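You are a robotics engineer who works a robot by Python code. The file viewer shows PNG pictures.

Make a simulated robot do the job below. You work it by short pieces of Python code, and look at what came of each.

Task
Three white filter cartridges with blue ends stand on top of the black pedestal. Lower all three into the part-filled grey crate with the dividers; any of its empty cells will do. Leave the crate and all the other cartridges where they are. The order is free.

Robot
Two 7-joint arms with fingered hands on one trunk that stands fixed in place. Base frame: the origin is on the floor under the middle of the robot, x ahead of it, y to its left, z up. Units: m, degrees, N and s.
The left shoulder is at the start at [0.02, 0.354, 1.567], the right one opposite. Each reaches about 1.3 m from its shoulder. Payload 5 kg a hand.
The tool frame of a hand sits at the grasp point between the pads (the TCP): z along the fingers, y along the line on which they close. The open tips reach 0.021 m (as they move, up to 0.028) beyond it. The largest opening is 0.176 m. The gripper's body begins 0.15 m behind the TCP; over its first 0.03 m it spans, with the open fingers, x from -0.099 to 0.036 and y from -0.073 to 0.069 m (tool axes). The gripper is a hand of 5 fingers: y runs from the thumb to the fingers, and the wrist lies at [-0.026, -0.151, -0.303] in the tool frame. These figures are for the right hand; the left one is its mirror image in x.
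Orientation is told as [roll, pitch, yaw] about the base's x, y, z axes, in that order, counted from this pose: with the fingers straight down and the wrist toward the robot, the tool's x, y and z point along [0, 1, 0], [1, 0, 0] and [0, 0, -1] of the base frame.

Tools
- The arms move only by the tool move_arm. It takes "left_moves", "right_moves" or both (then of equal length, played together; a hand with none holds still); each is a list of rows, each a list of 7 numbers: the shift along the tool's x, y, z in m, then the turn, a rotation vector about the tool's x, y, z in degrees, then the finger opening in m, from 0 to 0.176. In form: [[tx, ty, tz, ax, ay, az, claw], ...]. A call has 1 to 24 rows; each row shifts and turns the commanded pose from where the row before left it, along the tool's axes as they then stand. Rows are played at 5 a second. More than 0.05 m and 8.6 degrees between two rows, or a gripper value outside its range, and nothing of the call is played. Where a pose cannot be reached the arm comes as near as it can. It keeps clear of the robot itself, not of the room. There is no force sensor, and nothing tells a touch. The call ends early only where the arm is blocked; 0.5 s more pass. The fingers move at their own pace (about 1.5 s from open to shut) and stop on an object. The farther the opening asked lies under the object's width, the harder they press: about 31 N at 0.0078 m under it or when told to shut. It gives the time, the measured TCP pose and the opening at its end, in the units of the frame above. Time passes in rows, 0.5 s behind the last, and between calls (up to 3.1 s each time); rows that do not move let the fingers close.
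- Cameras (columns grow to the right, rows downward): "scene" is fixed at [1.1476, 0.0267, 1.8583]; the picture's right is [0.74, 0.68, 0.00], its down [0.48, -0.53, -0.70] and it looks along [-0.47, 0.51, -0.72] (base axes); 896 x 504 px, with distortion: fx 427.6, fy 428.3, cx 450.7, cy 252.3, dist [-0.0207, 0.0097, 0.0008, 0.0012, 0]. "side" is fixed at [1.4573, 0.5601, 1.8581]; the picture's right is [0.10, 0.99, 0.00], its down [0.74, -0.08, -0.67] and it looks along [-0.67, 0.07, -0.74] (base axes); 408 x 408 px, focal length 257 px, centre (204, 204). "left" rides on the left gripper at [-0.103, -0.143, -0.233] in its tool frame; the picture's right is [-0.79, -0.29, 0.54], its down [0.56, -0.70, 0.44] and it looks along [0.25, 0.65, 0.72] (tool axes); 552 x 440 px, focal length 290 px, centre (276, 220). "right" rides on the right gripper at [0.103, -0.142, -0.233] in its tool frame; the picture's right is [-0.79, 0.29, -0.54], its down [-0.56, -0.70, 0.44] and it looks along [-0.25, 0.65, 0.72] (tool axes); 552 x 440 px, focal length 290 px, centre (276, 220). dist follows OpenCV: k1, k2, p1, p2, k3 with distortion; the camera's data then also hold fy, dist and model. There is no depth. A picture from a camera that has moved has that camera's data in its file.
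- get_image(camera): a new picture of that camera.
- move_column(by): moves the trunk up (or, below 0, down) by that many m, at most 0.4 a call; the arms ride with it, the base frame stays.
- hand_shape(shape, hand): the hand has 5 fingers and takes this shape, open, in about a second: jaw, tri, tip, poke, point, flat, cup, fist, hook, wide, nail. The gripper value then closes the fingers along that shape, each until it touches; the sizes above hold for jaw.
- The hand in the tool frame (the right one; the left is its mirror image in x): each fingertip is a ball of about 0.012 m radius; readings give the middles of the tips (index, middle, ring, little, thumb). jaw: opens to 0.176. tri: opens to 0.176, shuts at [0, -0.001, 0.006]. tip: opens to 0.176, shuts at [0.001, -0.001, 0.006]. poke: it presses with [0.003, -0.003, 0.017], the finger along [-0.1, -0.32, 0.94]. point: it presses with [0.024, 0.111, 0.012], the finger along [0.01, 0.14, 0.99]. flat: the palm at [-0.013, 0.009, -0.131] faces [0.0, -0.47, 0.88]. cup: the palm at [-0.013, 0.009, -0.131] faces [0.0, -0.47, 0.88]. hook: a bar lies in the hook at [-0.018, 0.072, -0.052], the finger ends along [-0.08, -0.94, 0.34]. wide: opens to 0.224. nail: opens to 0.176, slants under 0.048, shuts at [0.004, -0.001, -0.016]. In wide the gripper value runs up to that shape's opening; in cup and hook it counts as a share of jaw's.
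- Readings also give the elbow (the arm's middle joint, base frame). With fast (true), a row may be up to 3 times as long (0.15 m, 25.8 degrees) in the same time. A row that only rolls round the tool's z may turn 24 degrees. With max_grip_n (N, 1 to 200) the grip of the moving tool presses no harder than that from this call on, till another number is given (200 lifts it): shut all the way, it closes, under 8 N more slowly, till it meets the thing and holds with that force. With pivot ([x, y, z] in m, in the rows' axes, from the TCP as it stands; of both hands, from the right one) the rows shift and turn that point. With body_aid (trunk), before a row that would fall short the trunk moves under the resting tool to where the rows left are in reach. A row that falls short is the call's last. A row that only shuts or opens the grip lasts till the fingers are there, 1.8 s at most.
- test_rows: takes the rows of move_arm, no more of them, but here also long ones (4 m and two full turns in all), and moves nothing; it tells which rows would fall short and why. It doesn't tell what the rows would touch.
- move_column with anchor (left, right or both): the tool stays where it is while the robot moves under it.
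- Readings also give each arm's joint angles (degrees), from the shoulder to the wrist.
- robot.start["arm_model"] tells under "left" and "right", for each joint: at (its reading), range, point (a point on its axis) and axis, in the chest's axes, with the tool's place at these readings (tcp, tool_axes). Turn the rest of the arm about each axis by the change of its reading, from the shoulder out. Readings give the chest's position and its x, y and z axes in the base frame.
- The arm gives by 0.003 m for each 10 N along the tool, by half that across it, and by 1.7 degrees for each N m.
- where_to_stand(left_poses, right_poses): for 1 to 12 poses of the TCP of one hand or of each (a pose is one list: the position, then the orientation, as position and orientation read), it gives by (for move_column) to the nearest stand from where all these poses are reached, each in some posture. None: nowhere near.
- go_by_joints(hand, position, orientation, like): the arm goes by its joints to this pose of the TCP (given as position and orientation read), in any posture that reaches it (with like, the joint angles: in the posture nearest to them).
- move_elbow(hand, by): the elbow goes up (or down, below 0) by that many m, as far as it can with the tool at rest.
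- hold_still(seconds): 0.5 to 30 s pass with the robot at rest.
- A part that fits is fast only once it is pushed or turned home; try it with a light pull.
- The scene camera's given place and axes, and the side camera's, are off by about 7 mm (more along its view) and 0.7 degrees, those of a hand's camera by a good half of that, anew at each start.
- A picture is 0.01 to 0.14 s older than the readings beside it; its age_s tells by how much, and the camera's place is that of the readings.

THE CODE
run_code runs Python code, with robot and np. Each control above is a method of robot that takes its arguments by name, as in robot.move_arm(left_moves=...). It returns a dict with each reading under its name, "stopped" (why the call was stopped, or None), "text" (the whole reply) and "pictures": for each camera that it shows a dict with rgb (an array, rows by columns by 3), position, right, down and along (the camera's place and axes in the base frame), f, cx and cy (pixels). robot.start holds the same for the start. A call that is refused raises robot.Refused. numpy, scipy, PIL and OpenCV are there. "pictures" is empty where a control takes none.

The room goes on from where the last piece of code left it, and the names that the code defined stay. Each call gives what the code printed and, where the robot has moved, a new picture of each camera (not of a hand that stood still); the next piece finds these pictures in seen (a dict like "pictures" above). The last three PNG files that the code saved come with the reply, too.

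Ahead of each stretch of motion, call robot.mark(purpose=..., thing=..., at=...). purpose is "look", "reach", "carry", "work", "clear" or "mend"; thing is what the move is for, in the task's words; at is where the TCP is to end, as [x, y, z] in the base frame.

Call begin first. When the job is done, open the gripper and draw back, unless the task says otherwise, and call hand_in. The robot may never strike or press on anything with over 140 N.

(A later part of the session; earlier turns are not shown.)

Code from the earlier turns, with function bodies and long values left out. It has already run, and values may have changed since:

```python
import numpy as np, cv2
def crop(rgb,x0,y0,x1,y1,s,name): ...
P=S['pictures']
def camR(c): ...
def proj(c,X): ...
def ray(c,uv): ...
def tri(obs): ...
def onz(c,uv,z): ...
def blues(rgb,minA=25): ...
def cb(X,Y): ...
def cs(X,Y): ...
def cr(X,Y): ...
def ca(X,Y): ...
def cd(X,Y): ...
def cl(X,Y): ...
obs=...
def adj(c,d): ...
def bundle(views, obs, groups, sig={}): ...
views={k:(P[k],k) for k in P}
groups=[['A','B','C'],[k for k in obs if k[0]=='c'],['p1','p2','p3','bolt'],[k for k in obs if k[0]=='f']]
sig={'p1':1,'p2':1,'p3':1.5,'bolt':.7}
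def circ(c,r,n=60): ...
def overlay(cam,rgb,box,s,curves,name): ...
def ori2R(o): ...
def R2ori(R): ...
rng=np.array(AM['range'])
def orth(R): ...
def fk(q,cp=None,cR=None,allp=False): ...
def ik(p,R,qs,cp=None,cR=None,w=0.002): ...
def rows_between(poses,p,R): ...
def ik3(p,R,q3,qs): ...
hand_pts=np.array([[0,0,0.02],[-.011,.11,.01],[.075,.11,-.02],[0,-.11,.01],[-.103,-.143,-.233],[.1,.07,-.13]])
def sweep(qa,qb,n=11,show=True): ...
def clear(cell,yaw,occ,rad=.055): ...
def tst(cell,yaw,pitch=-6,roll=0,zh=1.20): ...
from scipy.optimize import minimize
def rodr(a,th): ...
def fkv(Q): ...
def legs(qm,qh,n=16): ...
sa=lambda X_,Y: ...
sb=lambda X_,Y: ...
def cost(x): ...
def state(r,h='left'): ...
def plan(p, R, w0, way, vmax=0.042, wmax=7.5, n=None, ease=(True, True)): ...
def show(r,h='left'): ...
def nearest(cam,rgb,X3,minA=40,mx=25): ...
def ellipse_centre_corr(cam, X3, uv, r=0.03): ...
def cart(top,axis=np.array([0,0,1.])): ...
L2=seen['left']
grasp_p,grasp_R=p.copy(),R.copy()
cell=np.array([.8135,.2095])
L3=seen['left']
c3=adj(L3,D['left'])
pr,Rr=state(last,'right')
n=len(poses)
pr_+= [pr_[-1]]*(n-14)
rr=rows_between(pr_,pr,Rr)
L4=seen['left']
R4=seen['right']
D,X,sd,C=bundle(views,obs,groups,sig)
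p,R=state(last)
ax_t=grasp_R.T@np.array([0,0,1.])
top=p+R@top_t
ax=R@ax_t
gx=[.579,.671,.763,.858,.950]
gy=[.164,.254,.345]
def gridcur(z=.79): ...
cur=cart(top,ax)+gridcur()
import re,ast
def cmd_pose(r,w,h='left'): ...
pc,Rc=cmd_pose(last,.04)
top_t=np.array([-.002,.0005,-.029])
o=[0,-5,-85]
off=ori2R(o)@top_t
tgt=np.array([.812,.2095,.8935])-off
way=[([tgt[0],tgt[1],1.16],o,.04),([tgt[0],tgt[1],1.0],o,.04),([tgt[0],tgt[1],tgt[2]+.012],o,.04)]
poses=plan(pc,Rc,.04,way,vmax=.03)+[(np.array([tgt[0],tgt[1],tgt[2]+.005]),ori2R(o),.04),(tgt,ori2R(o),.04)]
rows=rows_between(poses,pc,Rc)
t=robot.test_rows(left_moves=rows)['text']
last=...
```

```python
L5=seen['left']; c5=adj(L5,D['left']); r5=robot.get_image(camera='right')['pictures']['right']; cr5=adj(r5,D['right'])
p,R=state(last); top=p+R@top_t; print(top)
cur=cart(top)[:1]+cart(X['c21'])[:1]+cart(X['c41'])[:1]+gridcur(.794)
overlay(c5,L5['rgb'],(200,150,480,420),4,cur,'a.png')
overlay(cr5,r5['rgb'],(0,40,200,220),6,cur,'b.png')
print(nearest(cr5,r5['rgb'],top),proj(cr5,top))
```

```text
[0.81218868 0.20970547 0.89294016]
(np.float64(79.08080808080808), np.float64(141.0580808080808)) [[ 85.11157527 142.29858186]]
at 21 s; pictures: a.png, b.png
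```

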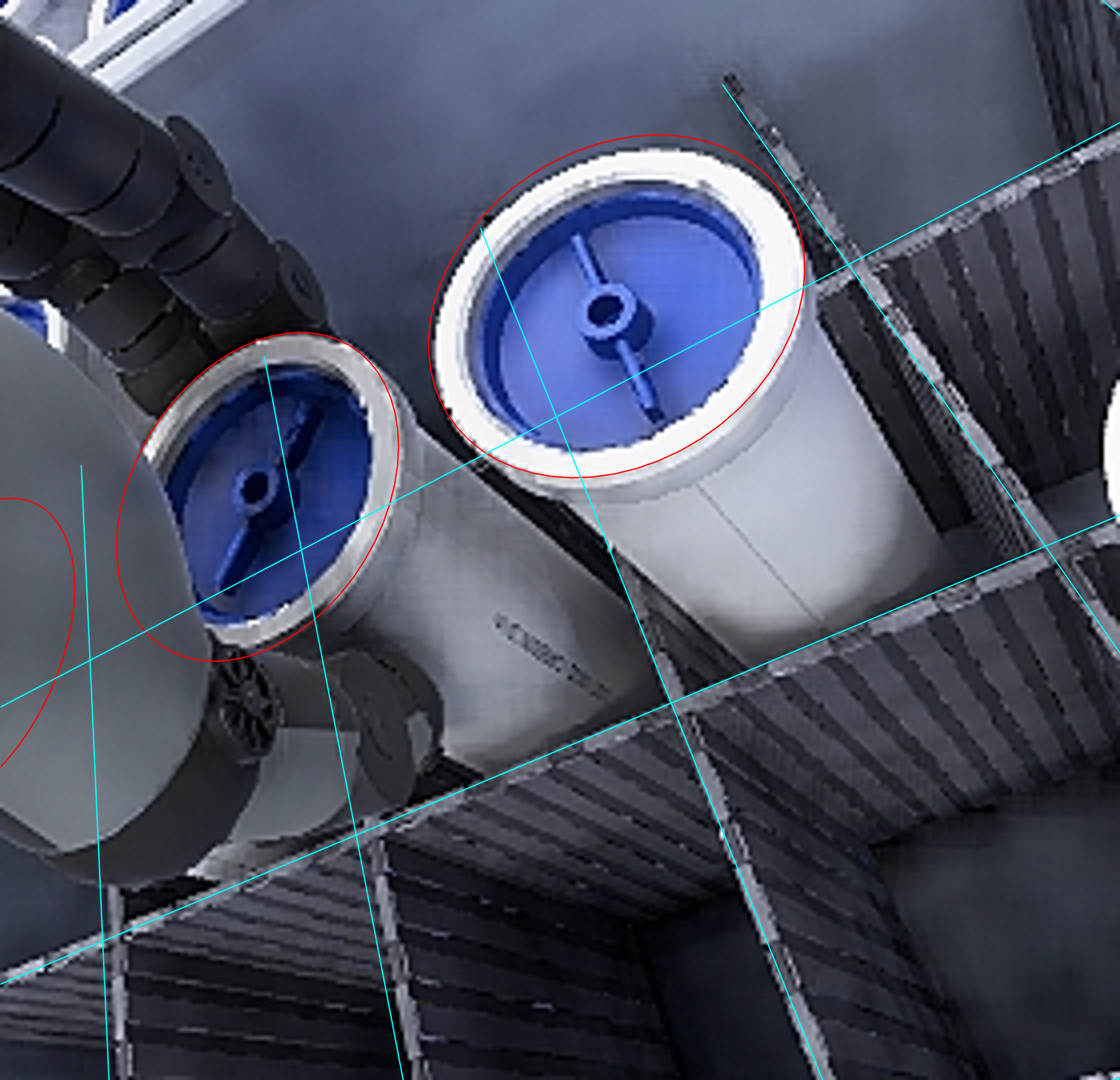

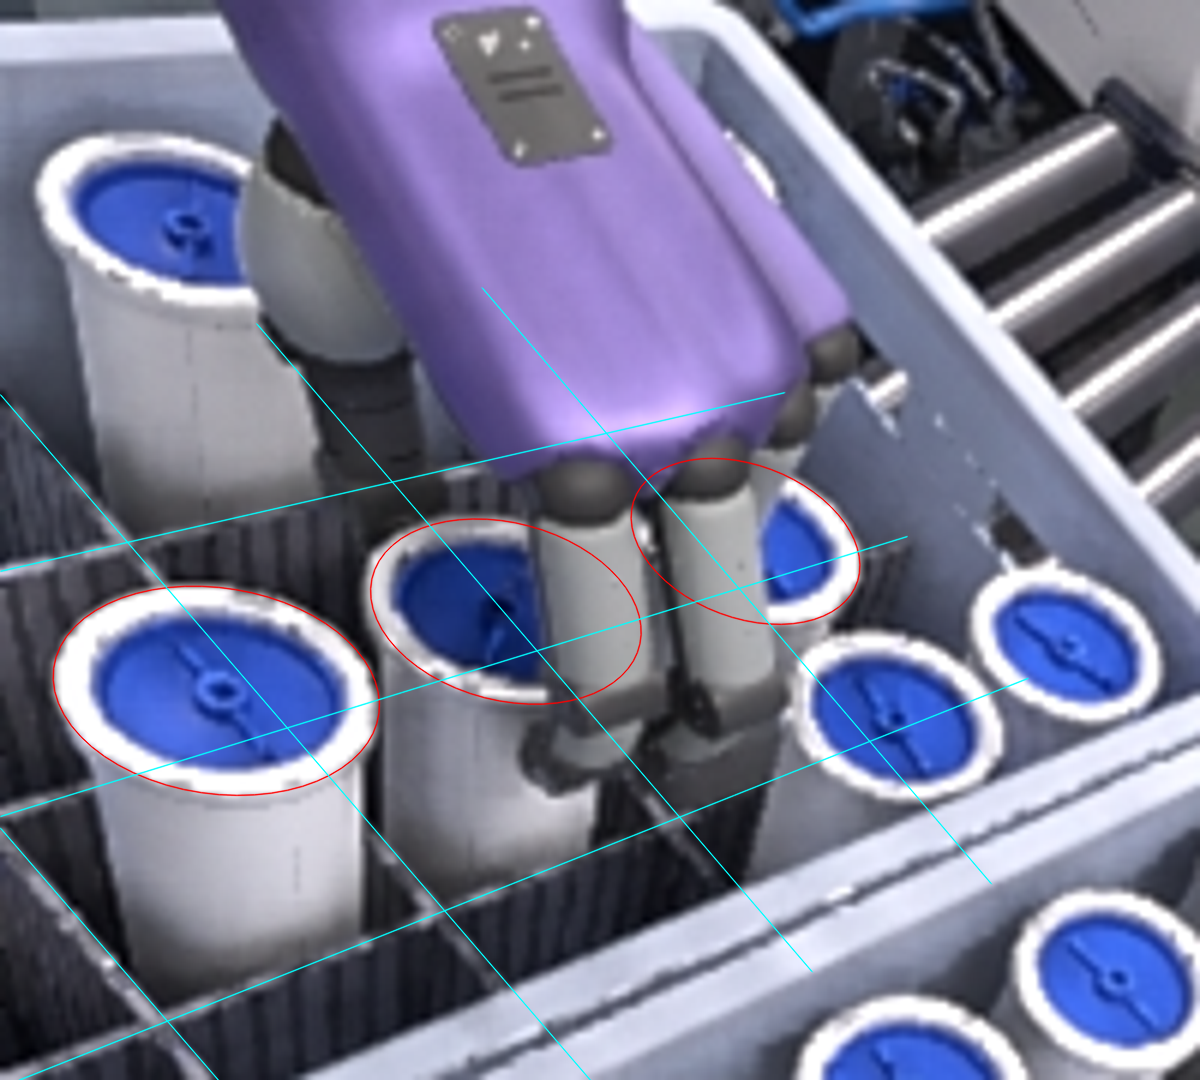

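```python
qn=np.array(last['left_joint angles']); print(fk(qn)[0],R2ori(fk(qn)[1]),last['left_position'])
pH=np.array([*X['B'][:2],1.30]); RH=ori2R([0,-5,45])
def legs2(Qs,n=16):
    s=np.linspace(0,1,n)[:,None]; out=[]
    for a,b in zip(Qs[:-1],Qs[1:]):
        Q=a+(b-a)*s;p,R,J=fkv(Q); d=p[-1]-p[0]; t=np.clip((p-p[0])@d/(d@d),0,1); dev=np.linalg.norm(p-p[0]-t[:,None]*d,axis=1)
        H=p[:,None,:]+np.einsum('nij,kj->nki',R,hand_pts); out.append((p,R,J,dev,H,Q))
    return out
def mk(qs,nm):
    def cost(x):
        Qs=[qs]+list(x.reshape(-1,7)); L=legs2(Qs); c=0
        for p,R,J,dev,H,Q in L:
            c+=np.linalg.norm(np.diff(p,axis=0),axis=1).sum()+.5*np.linalg.norm(np.diff(J[:,5],axis=0),axis=1).sum()+.3*np.linalg.norm(np.diff(J[:,3],axis=0),axis=1).sum()
            c+=.4*np.arccos(np.clip((np.einsum('nij,nij->n',R[1:],R[:-1])-1)/2,-1,1)).sum()
            c+=1000*(np.maximum(dev-.16,0)**2).sum()
            zl=np.interp(H[...,1],[.5,.95],[.97,1.275]); c+=500*(np.maximum(zl-H[...,2],0)**2).sum()
            c+=500*(np.maximum(1.40-J[:,3,2],0)**2*(J[:,3,1]>.6)).sum()+500*(np.maximum(.19-J[:,3,0],0)**2).sum()+500*(np.maximum(H[...,0]-np.interp(H[...,1],[.6,.9],[1.15,1.02]),0)**2).sum()
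        p,R=L[-1][0][-1],L[-1][1][-1]
        return c+3000*((p-pH)**2).sum()+100*((R-RH)**2).sum()
    return cost
for q3 in (20,-10,-40,-70):
    qh,e=ik3(pH,RH,q3,np.array([60,50,q3,45,25-q3,-55,5.])); print('end',qh.round(0),round(e,2),fk(qh,allp=True)[2][3].round(2))
    for pos,yaw,q3s in (([.814,.208,1.02],-85,147),([.80,.45,1.15],-50,140),([.78,.7,1.25],-10,120),([.78,.7,1.25],-50,100)):
        qs,e=ik3(np.array(pos),ori2R([0,-5,yaw]),q3s-.2,qn); print('   ',pos,qs.round(0),round(e,2),sweep(qs,qh,21,False))
qs,e=ik3(np.array([.814,.208,1.02]),ori2R([0,-5,-85]),146.8,qn)
res=[]
for q3 in (0,-40):
    qh,e=ik3(pH,RH,q3,np.array([60,50,q3,45,25-q3,-55,5.]))
    for qm in ([80,15,100,50,60,0,30],[80,20,60,50,60,20,30],[70,30,30,40,30,-20,20]):
        bd=[(a+5,b-5) for a,b in rng]*2; bd[9]=(-80,10); bd[7]=(40,110); bd[3]=(20,120)
        o=minimize(mk(qs,2),np.r_[qm,qh],bounds=bd,method='L-BFGS-B',options={'maxiter':300,'eps':1e-4}); res.append(o); print(round(o.fun,3),o.x.round(0))
o=min(res,key=lambda o:o.fun); qm,qh=o.x[:7],o.x[7:]
print(sweep(qs,qm),sweep(qm,qh))
```

```text
[0.81386735 0.20826287 0.86636921] [ -0.01380492  -4.96632778 -84.92337934] [0.8143, 0.2079, 0.864]
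end [ 56.  55.  20.  43.  15. -72.  -8.] 0.0 [0.29 0.77 1.44]
    [0.814, 0.208, 1.02] [100. -18. 147.  71.  93.  73.  41.] 0.0 (np.float64(0.41), np.float64(0.926))
    [0.8, 0.45, 1.15] [114.  -8. 140.  92. 101.  71.  46.] 0.0 (np.float64(0.54), np.float64(1.062))
    [0.78, 0.7, 1.25] [114.  -4. 120.  96. 113.  70.  70.] 0.0 (np.float64(0.63), np.float64(1.2))
    [0.78, 0.7, 1.25] [ 95.   3. 100.  73. 117. 106.  57.] 0.0 (np.float64(0.54), np.float64(1.168))
end [ 54.  67. -10.  43.  43. -66.   5.] 0.0 [0.23 0.81 1.47]
    [0.814, 0.208, 1.02] [100. -18. 147.  71.  93.  73.  41.] 0.0 (np.float64(0.56), np.float64(0.947))
    [0.8, 0.45, 1.15] [114.  -8. 140.  92. 101.  71.  46.] 0.0 (np.float64(0.72), np.float64(1.087))
    [0.78, 0.7, 1.25] [114.  -4. 120.  96. 113.  70.  70.] 0.0 (np.float64(0.79), np.float64(1.226))
    [0.78, 0.7, 1.25] [ 95.   3. 100.  73. 117. 106.  57.] 0.0 (np.float64(0.66), np.float64(1.194))
end [ 64.  74. -40.  43.  60. -59.  10.] 0.0 [0.2  0.83 1.52]
    [0.814, 0.208, 1.02] [100. -18. 147.  71.  93.  73.  41.] 0.0 (np.float64(0.74), np.float64(0.978))
    [0.8, 0.45, 1.15] [114.  -8. 140.  92. 101.  71.  46.] 0.0 (np.float64(0.89), np.float64(1.122))
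    [0.78, 0.7, 1.25] [114.  -4. 120.  96. 113.  70.  70.] 0.0 (np.float64(0.94), np.float64(1.23))
    [0.78, 0.7, 1.25] [ 95.   3. 100.  73. 117. 106.  57.] 0.0 (np.float64(0.79), np.float64(1.228))
end [ 81.  77. -70.  43.  72. -54.  13.] 0.0 [0.19 0.83 1.55]
    [0.814, 0.208, 1.02] [100. -18. 147.  71.  93.  73.  41.] 0.0 (np.float64(0.93), np.float64(1.0))
    [0.8, 0.45, 1.15] [114.  -8. 140.  92. 101.  71.  46.] 0.0 (np.float64(1.06), np.float64(1.13))
    [0.78, 0.7, 1.25] [114.  -4. 120.  96. 113.  70.  70.] 0.0 (np.float64(1.1), np.float64(1.23))
    [0.78, 0.7, 1.25] [ 95.   3. 100.  73. 117. 106.  57.] 0.0 (np.float64(0.93), np.float64(1.23))
4.64 [ 92.  16.  68.  20.  41.  64.   3.  54.  59.  10.  43.  25. -70.  -3.]
4.64 [ 92.  16.  68.  20.  41.  64.   3.  54.  59.  10.  43.  25. -70.  -3.]
5.08 [122.  21. 121.  46. -36.  41.  -7.  57.  58.  10.  40.  23. -70.  -4.]
4.64 [ 92.  16.  68.  20.  41.  64.   3.  54.  59.  10.  43.  25. -70.  -3.]
4.64 [ 92.  16.  68.  20.  41.  64.   3.  54.  59.  10.  43.  25. -70.  -3.]
5.512 [ 129.   21.  108.   54. -114.  -37.  131.   57.   59.   10.   41.   24.  -70.   -4.]
   [0.81 0.21 1.02] z [ 0.01 -0.09 -1.  ] low [0.81 0.21 1.  ] elb [0.52 0.22 1.62] 0.0
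   [0.86 0.33 1.04] z [ 0.11  0.09 -0.99] low [0.85 0.23 1.02] elb [0.53 0.25 1.61] 0.06
   [0.9  0.46 1.07] z [ 0.19  0.27 -0.94] low [0.88 0.36 1.03] elb [0.54 0.29 1.61] 0.11
   [0.92 0.59 1.12] z [ 0.26  0.44 -0.86] low [0.9  0.5  1.05] elb [0.54 0.32 1.61] 0.15
   [0.93 0.7  1.18] z [ 0.31  0.59 -0.75] low [0.9  0.63 1.09] elb [0.54 0.35 1.61] 0.16
   [0.94 0.81 1.24] z [ 0.34  0.71 -0.62] low [0.9  0.76 1.15] elb [0.54 0.38 1.6 ] 0.16
   [0.94 0.9  1.32] z [ 0.37  0.8  -0.48] low [0.95 0.81 1.22] elb [0.54 0.41 1.6 ] 0.14
   [0.93 0.97 1.4 ] z [ 0.4   0.85 -0.33] low [0.93 0.9  1.28] elb [0.53 0.44 1.6 ] 0.11
   [0.93 1.03 1.48] z [ 0.43  0.88 -0.2 ] low [0.9  0.99 1.35] elb [0.53 0.47 1.6 ] 0.08
   [0.93 1.07 1.55] z [ 0.46  0.88 -0.09] low [0.88 1.06 1.42] elb [0.52 0.5  1.6 ] 0.04
   [0.93 1.09 1.61] z [0.49 0.87 0.  ] low [0.85 0.99 1.49] elb [0.51 0.52 1.59] 0.0
   [0.93 1.09 1.61] z [0.49 0.87 0.  ] low [0.85 0.99 1.49] elb [0.51 0.52 1.59] 0.0
   [0.93 1.16 1.64] z [0.59 0.8  0.12] low [0.83 1.09 1.51] elb [0.5  0.56 1.57] 0.07
   [0.93 1.21 1.66] z [0.7  0.7  0.18] low [0.81 1.17 1.53] elb [0.48 0.59 1.54] 0.13
   [0.94 1.23 1.67] z [0.81 0.57 0.16] low [0.8  1.23 1.56] elb [0.46 0.62 1.52] 0.15
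   [0.95 1.24 1.66] z [0.9  0.44 0.06] low [0.79 1.28 1.58] elb [0.44 0.65 1.5 ] 0.16
   [0.96 1.24 1.63] z [ 0.94  0.32 -0.11] low [0.99 1.16 1.57] elb [0.41 0.68 1.48] 0.15
   [0.95 1.24 1.57] z [ 0.92  0.23 -0.33] low [0.96 1.15 1.5 ] elb [0.39 0.7  1.46] 0.14
   [0.92 1.23 1.5 ] z [ 0.81  0.16 -0.56] low [0.9  1.15 1.43] elb [0.36 0.73 1.45] 0.12
   [0.87 1.23 1.43] z [ 0.62  0.12 -0.77] low [0.82 1.15 1.36] elb [0.33 0.75 1.45] 0.1
   [0.79 1.23 1.35] z [ 0.37  0.09 -0.93] low [0.73 1.15 1.31] elb [0.3  0.77 1.44] 0.06
   [0.69 1.23 1.3 ] z [ 0.06  0.06 -1.  ] low [0.69 1.23 1.28] elb [0.26 0.79 1.45] 0.0
(np.float64(0.16), np.float64(1.0)) (np.float64(0.16), np.float64(1.28))
at 21 s; pictures: none, as the robot has not moved
```

```python
c2=adj(L2,D['left'])
print('frame corner',tri([(C['L1'],np.array((377,64.))),(c2,np.array((367,38.))),(C['L3'],np.array((281,110.)))]))
print('blue plate corner',tri([(C['scene'],np.array((781,262.))),(C['L3'],np.array((418,27.)))]))
crop(L3['rgb'],230,0,552,200,4,'a.png'); crop(P['scene']['rgb'],700,130,896,400,4,'b.png')
res3=[]
qh,e=ik3(pH,RH,0,np.array([60,50,0,45,25,-55,5.]))
for a,b in (([100,5,130,70,40,20,30],[70,40,30,50,30,-20,10]),([100,0,147,80,60,30,40],[90,30,80,50,0,0,20])):
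    bd=[(a_+5,b_-5) for a_,b_ in rng]*3; bd[16]=(-80,10); bd[14]=(40,110); bd[3]=bd[10]=(20,120)
    o3=minimize(mk(qs,3),np.r_[a,b,qh],bounds=bd,method='L-BFGS-B',options={'maxiter':400,'eps':1e-4}); res3.append(o3); print(round(o3.fun,3),o3.x.round(0))
o3=min(res3,key=lambda o:o.fun); Q3=[qs]+list(o3.x.reshape(-1,7))
for a,b in zip(Q3[:-1],Q3[1:]): print(sweep(a,b,6))
```

```text
frame corner (array([1.34663944, 1.64219676, 0.95245411]), [array([-0.3, -0.3]), array([-0.2, -0.9]), array([0.5, 0.8])])
blue plate corner (array([1.2804298 , 1.12677886, 1.07198665]), [array([-0.5,  0.3]), array([-0.4, -0.3])])
3.957 [105. -10. 142.  69. -38.  62.  -2.  71.  24.  64.  58. -33. -49. -14.  54.  59.  10.  43.  25. -70.  -3.]
4.401 [114. -18. 133.  73.  40.  47.  29.  84.  24.  91.  37. -13.  -2.  13.  55.  59.  10.  43.  25. -70.  -3.]
   [0.81 0.21 1.02] z [ 0.01 -0.09 -1.  ] low [0.81 0.21 1.  ] elb [0.52 0.22 1.62] 0.0
   [0.75 0.34 1.  ] z [-0.02  0.22 -0.98] low [0.71 0.25 0.97] elb [0.52 0.24 1.62] 0.09
   [0.72 0.5  1.03] z [ 0.03  0.46 -0.89] low [0.64 0.44 0.99] elb [0.53 0.25 1.63] 0.14
   [0.72 0.64 1.1 ] z [ 0.11  0.63 -0.77] low [0.65 0.55 1.04] elb [0.53 0.26 1.64] 0.14
   [0.76 0.75 1.19] z [ 0.21  0.72 -0.66] low [0.64 0.71 1.14] elb [0.53 0.28 1.65] 0.08
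   [0.82 0.83 1.29] z [ 0.28  0.77 -0.57] low [0.91 0.78 1.25] elb [0.53 0.29 1.66] 0.0
(np.float64(0.14), np.float64(0.972))
   [0.82 0.83 1.29] z [ 0.28  0.77 -0.57] low [0.91 0.78 1.25] elb [0.53 0.29 1.66] 0.0
   [0.84 1.   1.3 ] z [ 0.44  0.73 -0.52] low [0.92 0.94 1.27] elb [0.54 0.36 1.61] 0.02
   [0.85 1.12 1.34] z [ 0.57  0.65 -0.5 ] low [0.92 1.04 1.29] elb [0.54 0.42 1.56] 0.04
   [0.86 1.19 1.37] z [ 0.63  0.53 -0.57] low [0.9  1.1  1.31] elb [0.52 0.48 1.51] 0.06
   [0.86 1.21 1.37] z [ 0.56  0.39 -0.73] low [0.85 1.12 1.3 ] elb [0.5  0.54 1.47] 0.06
   [0.82 1.19 1.33] z [ 0.32  0.27 -0.91] low [0.77 1.1  1.28] elb [0.46 0.59 1.43] 0.0
(np.float64(0.06), np.float64(1.25))
   [0.82 1.19 1.33] z [ 0.32  0.27 -0.91] low [0.77 1.1  1.28] elb [0.46 0.59 1.43] 0.0
   [0.81 1.21 1.37] z [ 0.35  0.27 -0.9 ] low [0.76 1.13 1.31] elb [0.43 0.64 1.42] 0.05
   [0.8  1.22 1.38] z [ 0.33  0.25 -0.91] low [0.75 1.15 1.33] elb [0.39 0.68 1.42] 0.07
   [0.78 1.23 1.37] z [ 0.28  0.2  -0.94] low [0.72 1.15 1.33] elb [0.35 0.72 1.42] 0.06
   [0.75 1.23 1.34] z [ 0.19  0.14 -0.97] low [0.68 1.15 1.31] elb [0.31 0.76 1.43] 0.03
   [0.69 1.23 1.3 ] z [ 0.06  0.06 -1.  ] low [0.69 1.23 1.28] elb [0.26 0.79 1.44] 0.0
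(np.float64(0.07), np.float64(1.276))
at 21 s; pictures: a.png, b.png
```

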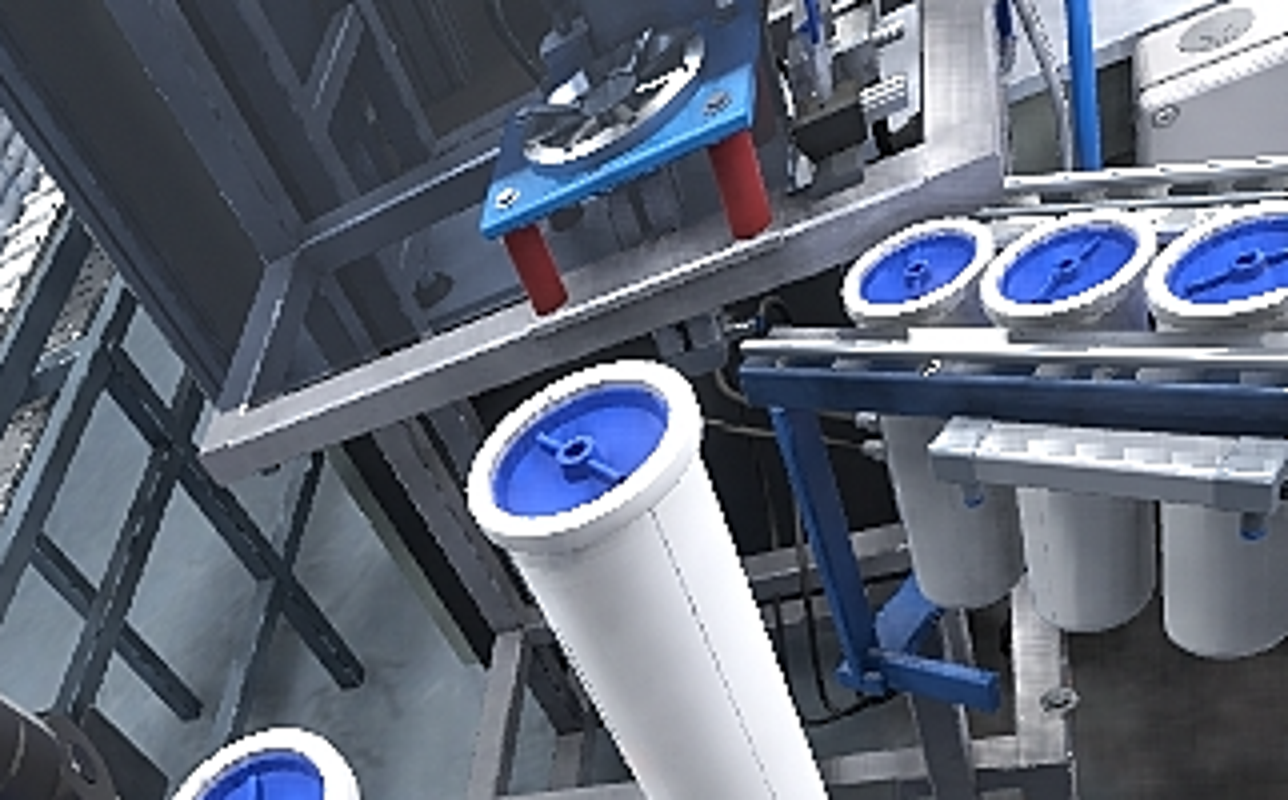

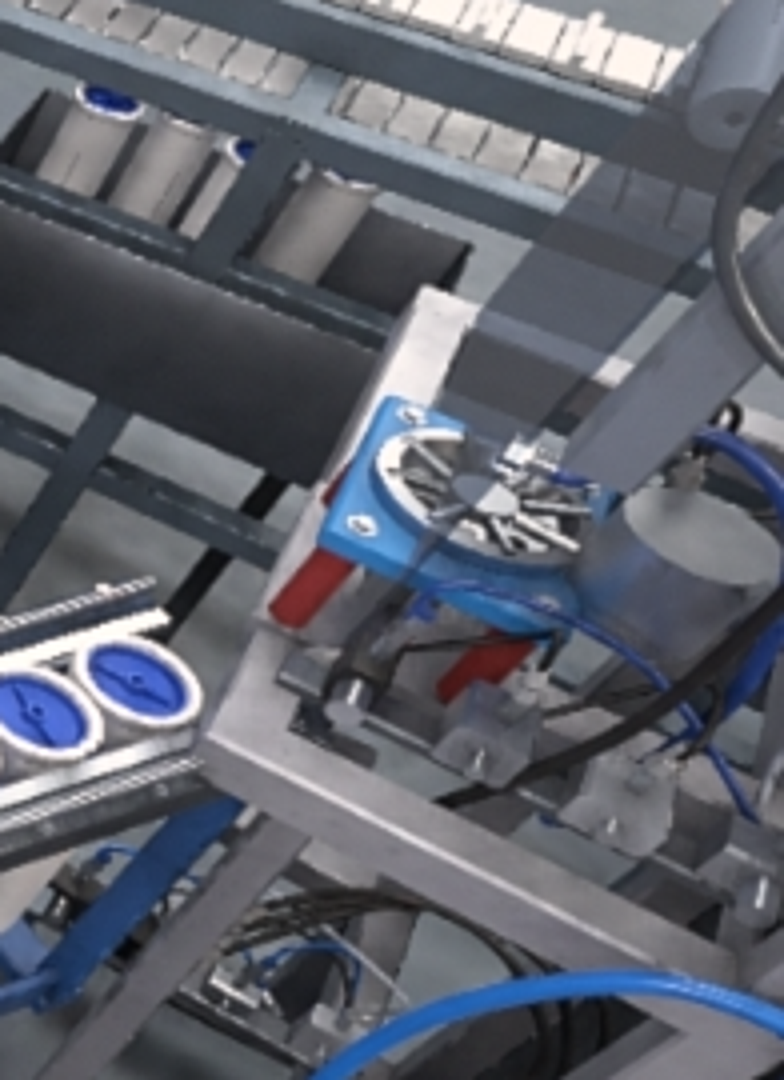

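```python
qs,e=ik3(np.array([.814,.208,1.04]),ori2R([0,-5,-85]),146.8,qn)
for lim in (50,35,20):
    qh,e=ik3(pH,RH,lim-1,np.array([60,50,lim,45,25-lim,-55,5.]))
    bd=[(a_+5,b_-5) for a_,b_ in rng]*2; bd[9]=(-80,lim); bd[7]=(40,110); bd[3]=(20,120)
    o2=minimize(mk(qs,2),np.r_[[105,-10,142,69,-38,62,-2],qh],bounds=bd,method='L-BFGS-B',options={'maxiter':400,'eps':1e-4}); print(lim,round(o2.fun,3),o2.x.round(0))
    print(sweep(qs,o2.x[:7],7),sweep(o2.x[:7],o2.x[7:],9)); globals()['sol%d'%lim]=o2.x
```

```text
50 3.908 [111.  -8. 142.  80. -61.  48. -14.  68.  42.  50.  45. -18. -72. -24.]
   [0.81 0.21 1.04] z [ 0.01 -0.09 -1.  ] low [0.81 0.21 1.02] elb [0.52 0.22 1.63] 0.0
   [0.75 0.36 1.02] z [-0.01  0.24 -0.97] low [0.71 0.26 0.99] elb [0.52 0.23 1.65] 0.1
   [0.72 0.51 1.05] z [ 0.05  0.48 -0.88] low [0.64 0.45 1.  ] elb [0.52 0.25 1.66] 0.15
   [0.71 0.65 1.11] z [ 0.15  0.62 -0.77] low [0.64 0.56 1.05] elb [0.52 0.26 1.67] 0.16
   [0.74 0.76 1.19] z [ 0.25  0.68 -0.69] low [0.62 0.72 1.14] elb [0.52 0.28 1.69] 0.12
   [0.78 0.84 1.27] z [ 0.3   0.68 -0.66] low [0.87 0.78 1.24] elb [0.52 0.29 1.7 ] 0.06
   [0.83 0.88 1.33] z [ 0.3   0.69 -0.66] low [0.88 0.81 1.27] elb [0.52 0.31 1.71] 0.0
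   [0.83 0.88 1.33] z [ 0.3   0.69 -0.66] low [0.88 0.81 1.27] elb [0.52 0.31 1.71] 0.0
   [0.82 1.01 1.33] z [ 0.36  0.65 -0.67] low [0.88 0.93 1.27] elb [0.53 0.37 1.67] 0.04
   [0.81 1.12 1.34] z [ 0.43  0.62 -0.66] low [0.86 1.04 1.28] elb [0.53 0.43 1.63] 0.07
   [0.8  1.2  1.37] z [ 0.5   0.57 -0.65] low [0.84 1.12 1.31] elb [0.53 0.48 1.59] 0.11
   [0.79 1.26 1.4 ] z [ 0.55  0.51 -0.66] low [0.82 1.17 1.34] elb [0.51 0.54 1.55] 0.14
   [0.79 1.28 1.42] z [ 0.56  0.42 -0.72] low [0.79 1.19 1.35] elb [0.48 0.59 1.52] 0.16
   [0.78 1.28 1.4 ] z [ 0.49  0.31 -0.82] low [0.75 1.19 1.34] elb [0.45 0.63 1.49] 0.15
   [0.75 1.26 1.36] z [ 0.32  0.19 -0.93] low [0.7  1.17 1.31] elb [0.41 0.68 1.47] 0.09
   [0.69 1.23 1.3 ] z [ 0.06  0.07 -1.  ] low [0.61 1.15 1.28] elb [0.37 0.71 1.45] 0.0
(np.float64(0.16), np.float64(0.988)) (np.float64(0.16), np.float64(1.266))
35 4.317 [104.   1. 142.  44. -64.  56. -53.  59.  48.  35.  46.   0. -73. -15.]
   [0.81 0.21 1.04] z [ 0.01 -0.09 -1.  ] low [0.81 0.21 1.02] elb [0.52 0.22 1.63] 0.0
   [0.8  0.35 1.03] z [ 0.11  0.18 -0.98] low [0.75 0.25 0.99] elb [0.53 0.25 1.64] 0.09
   [0.82 0.49 1.05] z [ 0.25  0.34 -0.91] low [0.73 0.45 1.  ] elb [0.53 0.27 1.64] 0.15
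   [0.86 0.63 1.12] z [ 0.35  0.41 -0.85] low [0.75 0.57 1.06] elb [0.53 0.3  1.64] 0.16
   [0.91 0.75 1.21] z [ 0.37  0.46 -0.81] low [0.78 0.75 1.17] elb [0.54 0.33 1.65] 0.14
   [0.96 0.84 1.32] z [ 0.31  0.58 -0.75] low [1.02 0.76 1.27] elb [0.54 0.36 1.65] 0.08
   [1.02 0.9  1.45] z [ 0.23  0.76 -0.61] low [1.03 0.83 1.36] elb [0.53 0.39 1.65] 0.0
   [1.02 0.9  1.45] z [ 0.23  0.76 -0.61] low [1.03 0.83 1.36] elb [0.53 0.39 1.65] 0.0
   [0.98 1.03 1.4 ] z [ 0.28  0.72 -0.63] low [0.99 0.96 1.31] elb [0.53 0.44 1.61] 0.07
   [0.94 1.14 1.37] z [ 0.35  0.68 -0.64] low [0.95 1.07 1.29] elb [0.52 0.5  1.57] 0.12
   [0.89 1.23 1.37] z [ 0.41  0.63 -0.65] low [0.89 1.16 1.29] elb [0.5  0.55 1.53] 0.15
   [0.85 1.28 1.38] z [ 0.46  0.56 -0.68] low [0.84 1.21 1.3 ] elb [0.47 0.6  1.5 ] 0.16
   [0.82 1.31 1.38] z [ 0.48  0.47 -0.74] low [0.8  1.23 1.3 ] elb [0.44 0.64 1.47] 0.16
   [0.79 1.3  1.37] z [ 0.43  0.35 -0.83] low [0.75 1.22 1.31] elb [0.41 0.68 1.45] 0.14
   [0.75 1.27 1.34] z [ 0.3   0.22 -0.93] low [0.69 1.19 1.3 ] elb [0.37 0.71 1.43] 0.08
   [0.69 1.23 1.3 ] z [ 0.07  0.08 -0.99] low [0.61 1.15 1.28] elb [0.33 0.74 1.43] 0.0
(np.float64(0.16), np.float64(0.994)) (np.float64(0.16), np.float64(1.279))
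20 5.595 [ 98.  10. 142.  20. -61.  66. -72.  54.  55.  20.  45.  16. -70.  -6.]
   [0.81 0.21 1.04] z [ 0.01 -0.09 -1.  ] low [0.81 0.21 1.02] elb [0.52 0.22 1.63] 0.0
   [0.83 0.34 1.03] z [ 0.16  0.13 -0.98] low [0.77 0.25 1.  ] elb [0.53 0.26 1.63] 0.08
   [0.86 0.48 1.05] z [ 0.31  0.23 -0.92] low [0.77 0.45 1.  ] elb [0.54 0.3  1.62] 0.14
   [0.91 0.63 1.12] z [ 0.38  0.28 -0.88] low [0.8  0.57 1.07] elb [0.54 0.34 1.62] 0.16
   [0.96 0.76 1.22] z [ 0.36  0.37 -0.86] low [0.83 0.78 1.19] elb [0.54 0.38 1.61] 0.15
   [1.   0.87 1.35] z [ 0.25  0.57 -0.78] low [1.05 0.79 1.29] elb [0.54 0.42 1.6 ] 0.1
   [1.02 0.94 1.51] z [ 0.11  0.83 -0.55] low [1.02 0.89 1.42] elb [0.53 0.46 1.6 ] 0.0
   [1.02 0.94 1.51] z [ 0.11  0.83 -0.55] low [1.02 0.89 1.42] elb [0.53 0.46 1.6 ] 0.0
   [1.   1.07 1.44] z [ 0.2   0.81 -0.55] low [1.   1.02 1.34] elb [0.52 0.52 1.56] 0.08
   [0.95 1.18 1.39] z [ 0.28  0.78 -0.56] low [0.95 1.13 1.29] elb [0.49 0.57 1.52] 0.14
   [0.9  1.27 1.37] z [ 0.36  0.72 -0.59] low [0.89 1.21 1.27] elb [0.47 0.61 1.49] 0.16
   [0.85 1.33 1.36] z [ 0.42  0.64 -0.64] low [0.83 1.26 1.27] elb [0.43 0.65 1.47] 0.17
   [0.81 1.35 1.37] z [ 0.45  0.54 -0.71] low [0.77 1.28 1.29] elb [0.4  0.69 1.45] 0.17
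   [0.78 1.34 1.37] z [ 0.42  0.41 -0.81] low [0.73 1.27 1.3 ] elb [0.36 0.72 1.44] 0.15
   [0.74 1.29 1.35] z [ 0.3   0.25 -0.92] low [0.68 1.22 1.3 ] elb [0.32 0.75 1.43] 0.09
   [0.69 1.23 1.3 ] z [ 0.08  0.09 -0.99] low [0.62 1.16 1.28] elb [0.28 0.77 1.43] 0.0
(np.float64(0.16), np.float64(0.998)) (np.float64(0.17), np.float64(1.273))
at 21 s; pictures: none, as the robot has not moved
```

```python
pc,Rc=cmd_pose(last,.04); print(pc,R2ori(Rc))
robot.mark(purpose='clear',thing='white filter cartridge in the crate',at=[float(pc[0]),float(pc[1]),1.04])
o=R2ori(Rc)
poses=[(pc,Rc,.098)]+plan(pc,Rc,.098,[([pc[0],pc[1],.94],o,.098),([pc[0],pc[1],1.04],o,.125)],vmax=.04)
rows=rows_between(poses,pc,Rc); rows[0][:6]=[0]*6; print(len(rows))
last=robot.move_arm(left_moves=rows); show(last)
```

```text
[0.81407936 0.20755687 0.86456956] [  0.01855393  -5.00028631 -84.98395094]
8
t 23.8 stopped None [0.8141, 0.2073, 1.0407] [0.1, -4.9, -84.9] w 0.1259 q [102.0, -18.4, 146.6, 72.4, 92.8, 73.4, 41.0] elbow [0.4955, 0.2186, 1.6423]
at 24 s; pictures: scene, left, side
```

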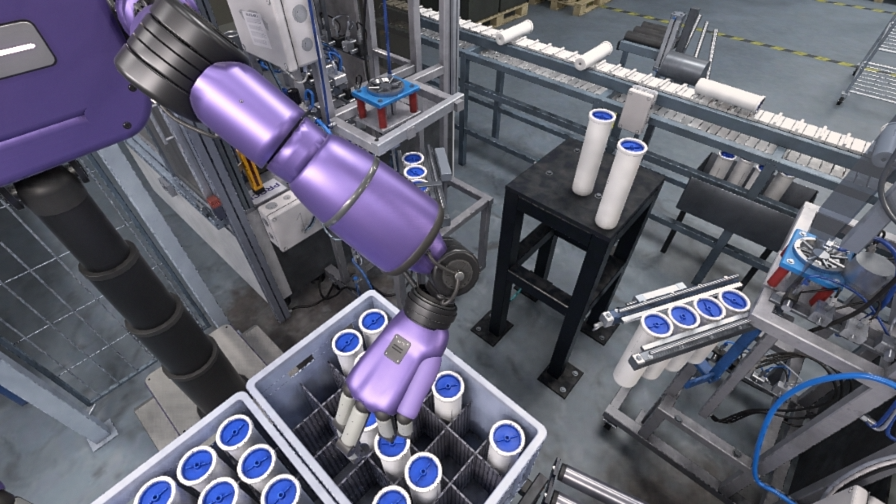

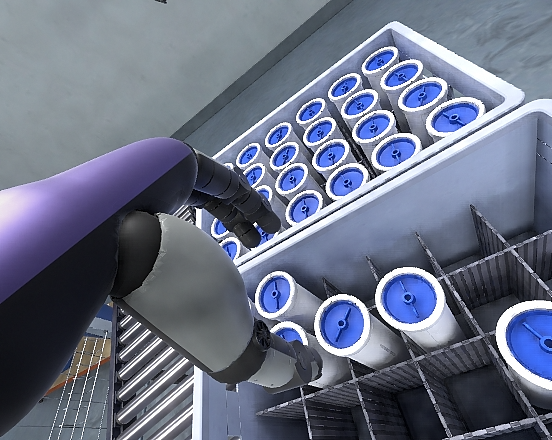

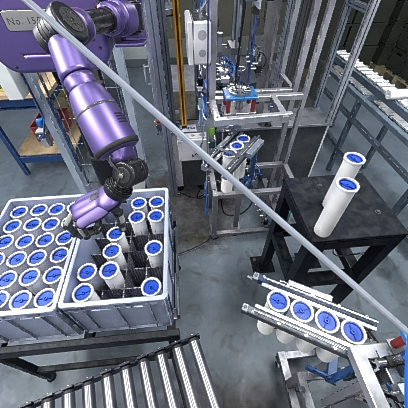

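```python
L6=seen['left']
qs=np.array(last['left_joint angles']); pH=np.array([*X['B'][:2],1.315])
bd=[(a_+7,b_-7) for a_,b_ in rng]*2; bd[9]=(-80,48); bd[7]=(40,110); bd[3]=(20,120)
o2=minimize(mk(qs,2),sol50,bounds=bd,method='L-BFGS-B',options={'maxiter':400,'eps':1e-4}); qm,qh=o2.x[:7],o2.x[7:]; print(o2.x.round(0))
s1=sweep(qs,qm,21,False); s2=sweep(qm,qh,21,False); print(s1,s2)
pm,Rm=fk(qm); print(pm,R2ori(Rm))
robot.mark(purpose='reach',thing='white filter cartridge on the pedestal (middle one)',at=[float(X['B'][0]),float(X['B'][1]),1.19])
if s1[0]<.18 and s1[1]>.97:
    try:
        last=robot.go_by_joints(hand='left',position=[float(v) for v in pm],orientation=[float(v) for v in R2ori(Rm)],like=[float(v) for v in qm]); show(last); print(last['text'][:300])
    except robot.Refused as e: print('refused',e)
```

```text
[111. -10. 140.  82. -63.  46. -22.  69.  43.  48.  45. -17. -73. -23.]
(np.float64(0.16), np.float64(0.98)) (np.float64(0.16), np.float64(1.26))
[0.82499144 0.87922673 1.33814965] [-28.42935059 -39.46711952 112.72067835]
t 29.7 stopped None [0.8259, 0.8792, 1.3398] [-28.4, -39.2, 112.7] w 0.126 q [109.6, -11.2, 137.8, 81.8, -60.1, 44.2, -22.6] elbow [0.4942, 0.2832, 1.7158]
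time_s: 29.7
left_position: [0.8259, 0.8792, 1.3398]
left_orientation: [-28.4, -39.2, 112.7]
left_gripper_width: 0.126
left_shape: tri
left_fingertips: [[-0.0152, 0.0753, 0.0064], [0.0148, 0.0752, 0.0074], [0.0424, -0.0116, -0.097], [0.0629, -0.0141, -0.1079], [-0.0002, -0.0757, 0.0062]]
left_joint
at 30 s; pictures: scene, left, side
```

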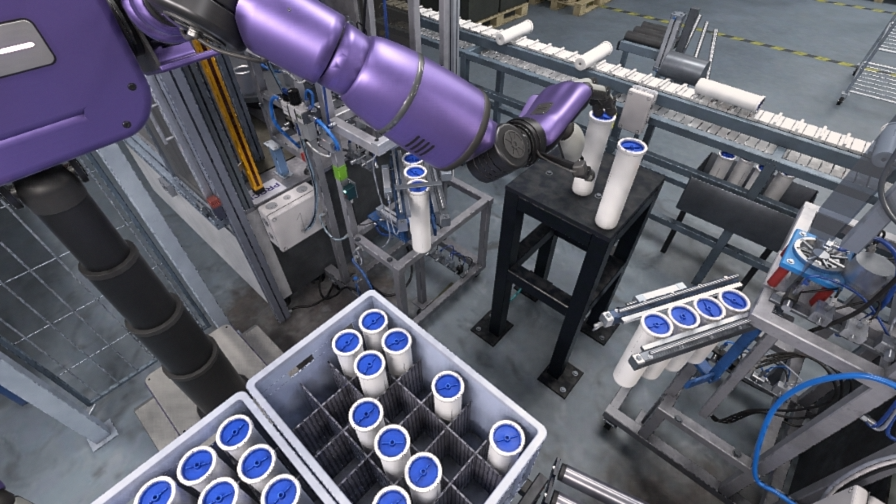

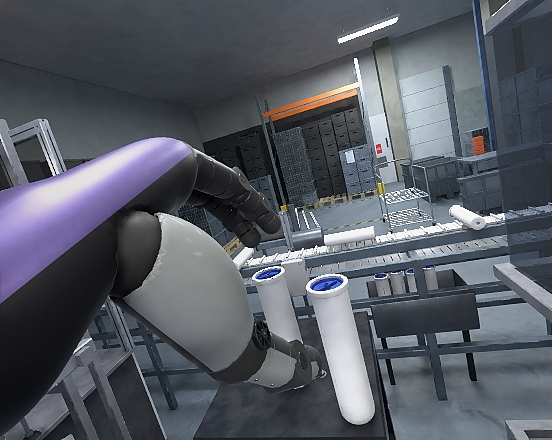

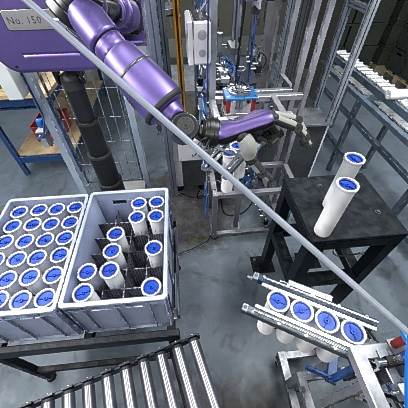

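```python
qs=np.array(last['left_joint angles'])
HP=np.array([[0,-.076,.006],[0,-.09,-.04],[0,-.09,-.09],[0,-.075,-.14],[0,-.08,-.2],[-.015,.076,.007],[.015,.076,.007],[-.015,.1,-.04],[.015,.1,-.04],[.08,.05,-.07],[-.103,-.143,-.233],[.026,-.151,-.303]])
HR=np.array([.013,.015,.02,.03,.04,.013,.013,.015,.015,.02,.04,.07])
def clearance(qa,qb,ks):
    p,R,J=fkv(qa+(qb-qa)*np.linspace(0,1,61)[:,None]); H=p[:,None,:]+np.einsum('nij,kj->nki',R,HP); m=9
    for k in ks:
        dr=np.maximum(np.linalg.norm(H[...,:2]-X[k][:2],axis=2)-.04,0); dz=np.maximum(H[...,2]-1.222,0); m=min(m,(np.hypot(dr,dz)-HR).min())
    return m
for q3 in (42,48,54):
    qh2,e=ik3(pH,RH,q3,qh); print(qh2.round(0),sweep(qs,qh2,31,False),clearance(qs,qh2,'BC'))
qh2,e=ik3(pH,RH,47,qh)
if clearance(qs,qh2,'BC')>.04:
    try:
        last=robot.go_by_joints(hand='left',position=[float(v) for v in pH],orientation=[0,-5,45],like=[float(v) for v in qh2]); show(last)
    except robot.Refused as e: print('refused',e)
```

```text
[ 67.  46.  42.  43. -11. -73. -20.] (np.float64(0.19), np.float64(1.257)) 0.07476208822475541
[ 70.  43.  48.  43. -18. -72. -23.] (np.float64(0.17), np.float64(1.257)) 0.07476208822475533
[ 73.  42.  54.  43. -25. -71. -27.] (np.float64(0.16), np.float64(1.257)) 0.0747620882247553
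t 34.9 stopped None [0.6911, 1.23, 1.3146] [0.2, -4.7, 45.2] w 0.1261 q [68.1, 44.6, 45.2, 42.6, -14.6, -72.6, -21.7] elbow [0.3446, 0.7247, 1.4721]
at 35 s; pictures: scene, left, side
```

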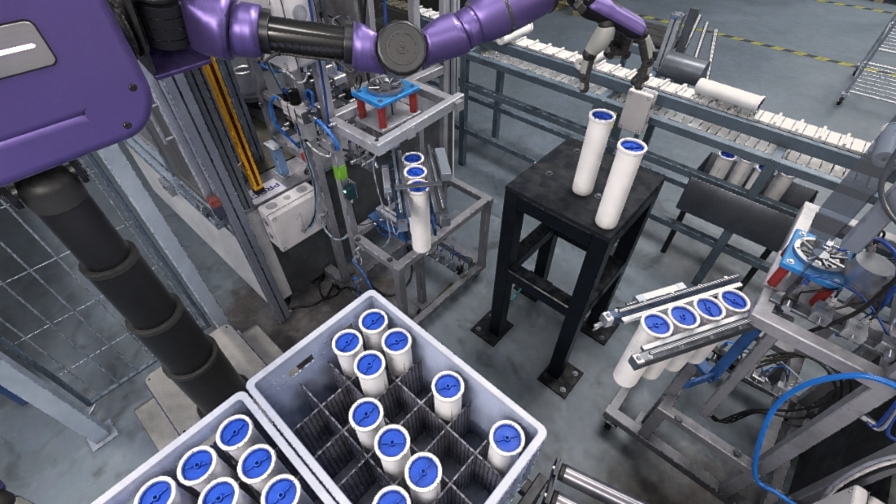

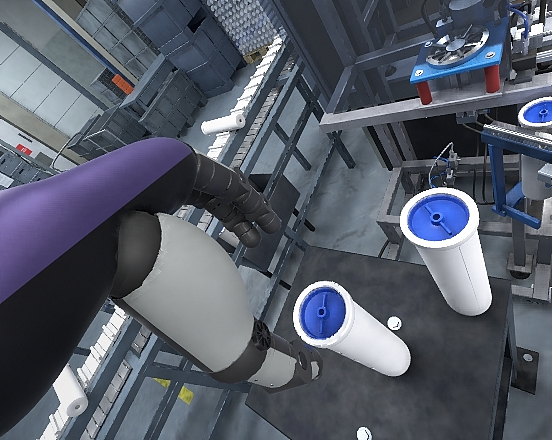

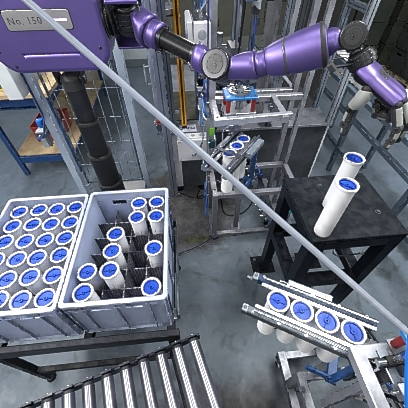

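```python
L7=seen['left']; views['L7']=(L7,'left'); c7=adj(L7,D['left'])
for k in 'BC':
    uv=ellipse_centre_corr(c7,X[k],nearest(c7,L7['rgb'],X[k],300)); print(k,uv,proj(c7,X[k]),onz(c7,uv,X[k][2])); obs[k]['L7']=uv
obs['nA']={}
for v,im,m in (('scene',seen['scene'],'scene'),('side',seen['side'],'side'),('L6',L6,'left')):
    cam=adj(im,D[m]); g=np.array([.812,.2095,.8935]); uv=nearest(cam,im['rgb'],g,60); obs['nA'][v]=ellipse_centre_corr(cam,g,uv)
views['L6']=(L6,'left'); c6=adj(L6,D['left']); obs['c21']['L6']=ellipse_centre_corr(c6,X['c21'],nearest(c6,L6['rgb'],X['c21'],300))
D,X,sd,C=bundle(views,obs,groups,sig)
for m in D: print(m,D[m].round(4))
for k in ['A','B','C','nA','c21','c41','c33','c53']: print(k,X[k].round(4),sd[k].round(4),[np.round(proj(C[c],X[k])[0]-uv,1) for c,uv in obs[k].items()])
pc,Rc=cmd_pose(last,.125); print(pc,R2ori(Rc))
for cellxy,yaw in (([.904,.299],-10),([.904,.299],0),([.812,.299],0),([.72,.119],0),([.628,.119],0)):
    Rp=ori2R([0,-5,yaw])
    seq=[([*X['B'][:2],1.19],ori2R([0,-5,45]),.1),([*X['B'][:2],1.25],ori2R([0,-5,45]),.1),([.69,1.08,1.265],ori2R([0,-5,38]),.1),([.77,.75,1.265],ori2R([0,-5,18]),.1),([*cellxy,1.21],Rp,.1),([*cellxy,1.05],Rp,.1),([*cellxy,.864],Rp,.1)]
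    print(cellxy,yaw,robot.test_rows(left_moves=rows_between(seq,pc,Rc))['text'].split('\n')[0])
```

```text
B (np.float64(321.53339362603805), np.float64(312.50859690826064)) [[320.74537031 311.56903389]] [0.69036995 1.2272155  1.21845335]
C (np.float64(436.71001581952163), np.float64(217.05759881183465)) [[436.7234103  216.31471523]] [0.83320657 1.12834778 1.21865509]
left [ 0.0025 -0.004  -0.005   0.1789  0.0305 -0.0133]
right [-0.0028 -0.0013 -0.0002  0.3229  0.3299 -0.0253]
scene [-0.0032 -0.0029  0.0049  0.0711 -0.7254 -0.5972]
side [-0.0077  0.      0.0023 -0.1073  0.3929 -0.0605]
A [0.5374 1.3156 1.2192] [0.0011 0.0017 0.0036] [array([-0.1, -0. ]), array([0.2, 0. ]), array([0., 0.])]
B [0.6916 1.2283 1.219 ] [0.0012 0.0015 0.0035] [array([-0.1, -0.1]), array([ 0., -0.]), array([0.4, 0.4]), array([-0.5, -0.6])]
C [0.8344 1.1283 1.2191] [0.0012 0.0014 0.0034] [array([-0.1, -0.1]), array([0. , 0.1]), array([-0.2,  0.1]), array([0.1, 0.2]), array([ 0.1, -0.2])]
nA [0.8123 0.2082 0.8928] [0.0011 0.0011 0.0035] [array([ 0.1, -0. ]), array([0.2, 0.1]), array([ 0. , -0.1])]
c21 [0.7213 0.2113 0.8931] [0.0012 0.001  0.0034] [array([ 0.1, -0.2]), array([0.2, 0. ]), array([-0.1,  0.1]), array([0.3, 0.3]), array([-0.,  0.]), array([-0.6, -0.5])]
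c41 [0.9056 0.2099 0.8935] [0.0011 0.001  0.0035] [array([ 0. , -0.1]), array([0. , 0.1]), array([ 0. , -0.1]), array([-0. , -0.1]), array([-0. ,  0.1])]
c33 [0.8155 0.3876 0.8937] [0.0011 0.001  0.0035] [array([-0.1,  0. ]), array([-0.1, -0.1]), array([-0.3, -0.2]), array([0.2, 0.2])]
c53 [0.9955 0.3832 0.8935] [0.0011 0.001  0.0036] [array([-0.1,  0.2]), array([-0.1, -0.1]), array([-0.2, -0.2])]
[0.69076773 1.22895083 1.31510672] [-0.00070433 -4.98592071 45.01620814]
[0.904, 0.299] -10 every row is in reach
[0.904, 0.299] 0 every row is in reach
[0.812, 0.299] 0 every row is in reach
[0.72, 0.119] 0 every row is in reach
[0.628, 0.119] 0 every row is in reach
at 35 s; pictures: scene, side
```

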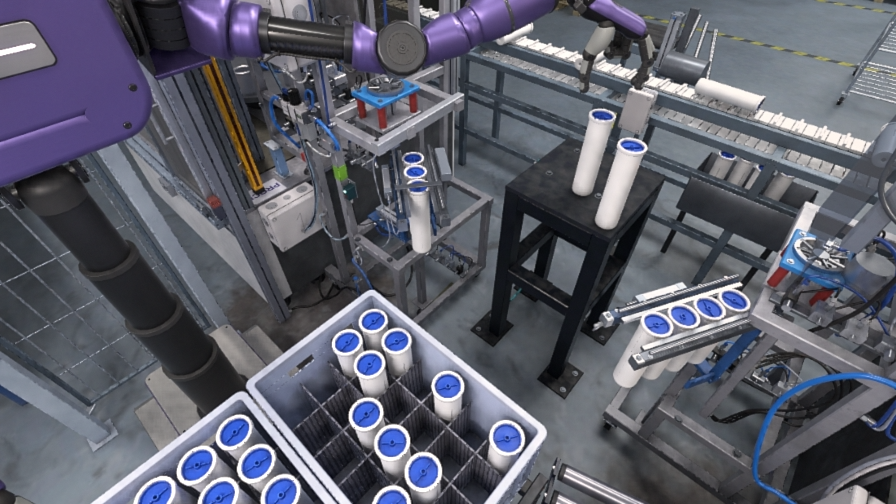

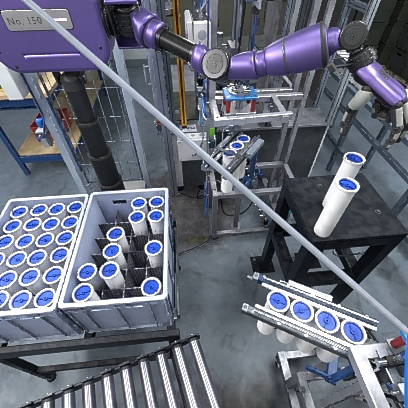

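```python
g=[.6912,1.2288,1.191]
robot.mark(purpose='reach',thing='white filter cartridge on the pedestal (middle one)',at=g)
poses=plan(pc,Rc,.125,[([g[0],g[1],1.24],[0,-5,45],.125),(g,[0,-5,45],.112)],vmax=.035)
rows=rows_between(poses,pc,Rc)+[[0,0,0,0,0,0,.04]]; print(len(rows))
last=robot.move_arm(left_moves=rows,max_grip_n=30); show(last); print(last['left_fingertips'])
```

```text
7
t 38.2 stopped None [0.6917, 1.2294, 1.1911] [0.0, -4.8, 45.0] w 0.0599 q [57.9, 42.8, 50.3, 41.2, -10.2, -64.5, -22.0] elbow [0.3268, 0.7126, 1.4053]
[[-0.0153, 0.0399, 0.0061], [0.0163, 0.0405, 0.0072], [0.0425, -0.0117, -0.107], [0.0626, -0.0131, -0.1176], [0.0001, -0.0457, 0.0041]]
at 38 s; pictures: scene, left, side
```

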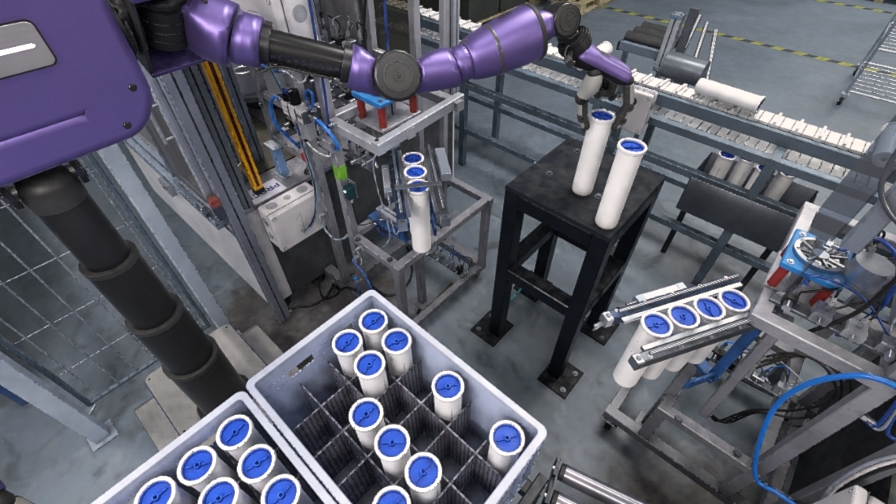

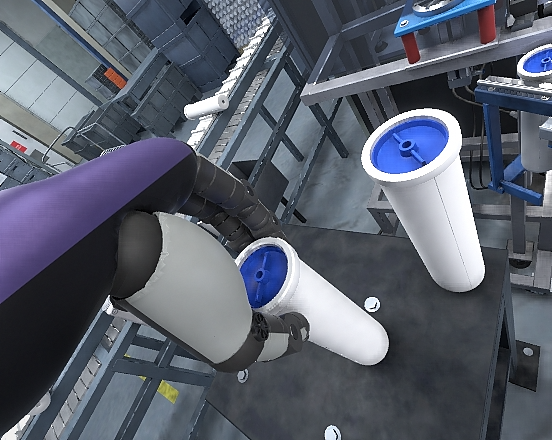

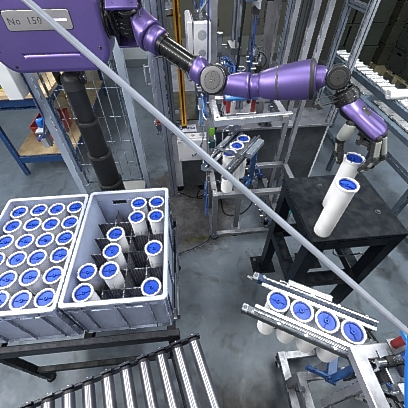

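```python
L8=seen['left']; grasp_p,grasp_R=state(last)
pc,Rc=cmd_pose(last,.04); cell=np.array([.9045,.2985])
robot.mark(purpose='carry',thing='white filter cartridge into the part-filled grey crate',at=[float(cell[0]),float(cell[1]),.866])
way=[([pc[0],pc[1]-.002,1.23],[0,-5,45],.04),([.688,1.17,1.265],[0,-5,43],.04),([.705,1.07,1.27],[0,-5,38],.04),([.755,.99,1.27],[0,-5,33],.04)]
poses=plan(pc,Rc,.04,way,vmax=.038); rows=rows_between(poses,pc,Rc); print(len(rows),min(np.linalg.norm(a[:2]-X['C'][:2]) for a,_,_ in poses))
t=robot.test_rows(left_moves=rows)['text'].split('\n')[0]; print(t)
if 'every row' in t:
    last=robot.move_arm(left_moves=rows); show(last); print(last['left_fingertips'])
```

```text
11 0.13995656647921412
every row is in reach
t 40.9 stopped None [0.7567, 0.9922, 1.2698] [0.4, -5.0, 32.8] w 0.0599 q [53.1, 22.3, 46.8, 79.0, -10.3, -88.8, -25.9] elbow [0.3971, 0.5693, 1.3191]
[[-0.0153, 0.0399, 0.0061], [0.0163, 0.0405, 0.0072], [0.044, -0.0076, -0.1137], [0.0646, -0.0102, -0.124], [0.0001, -0.0457, 0.0041]]
at 41 s; pictures: scene, left, side
```

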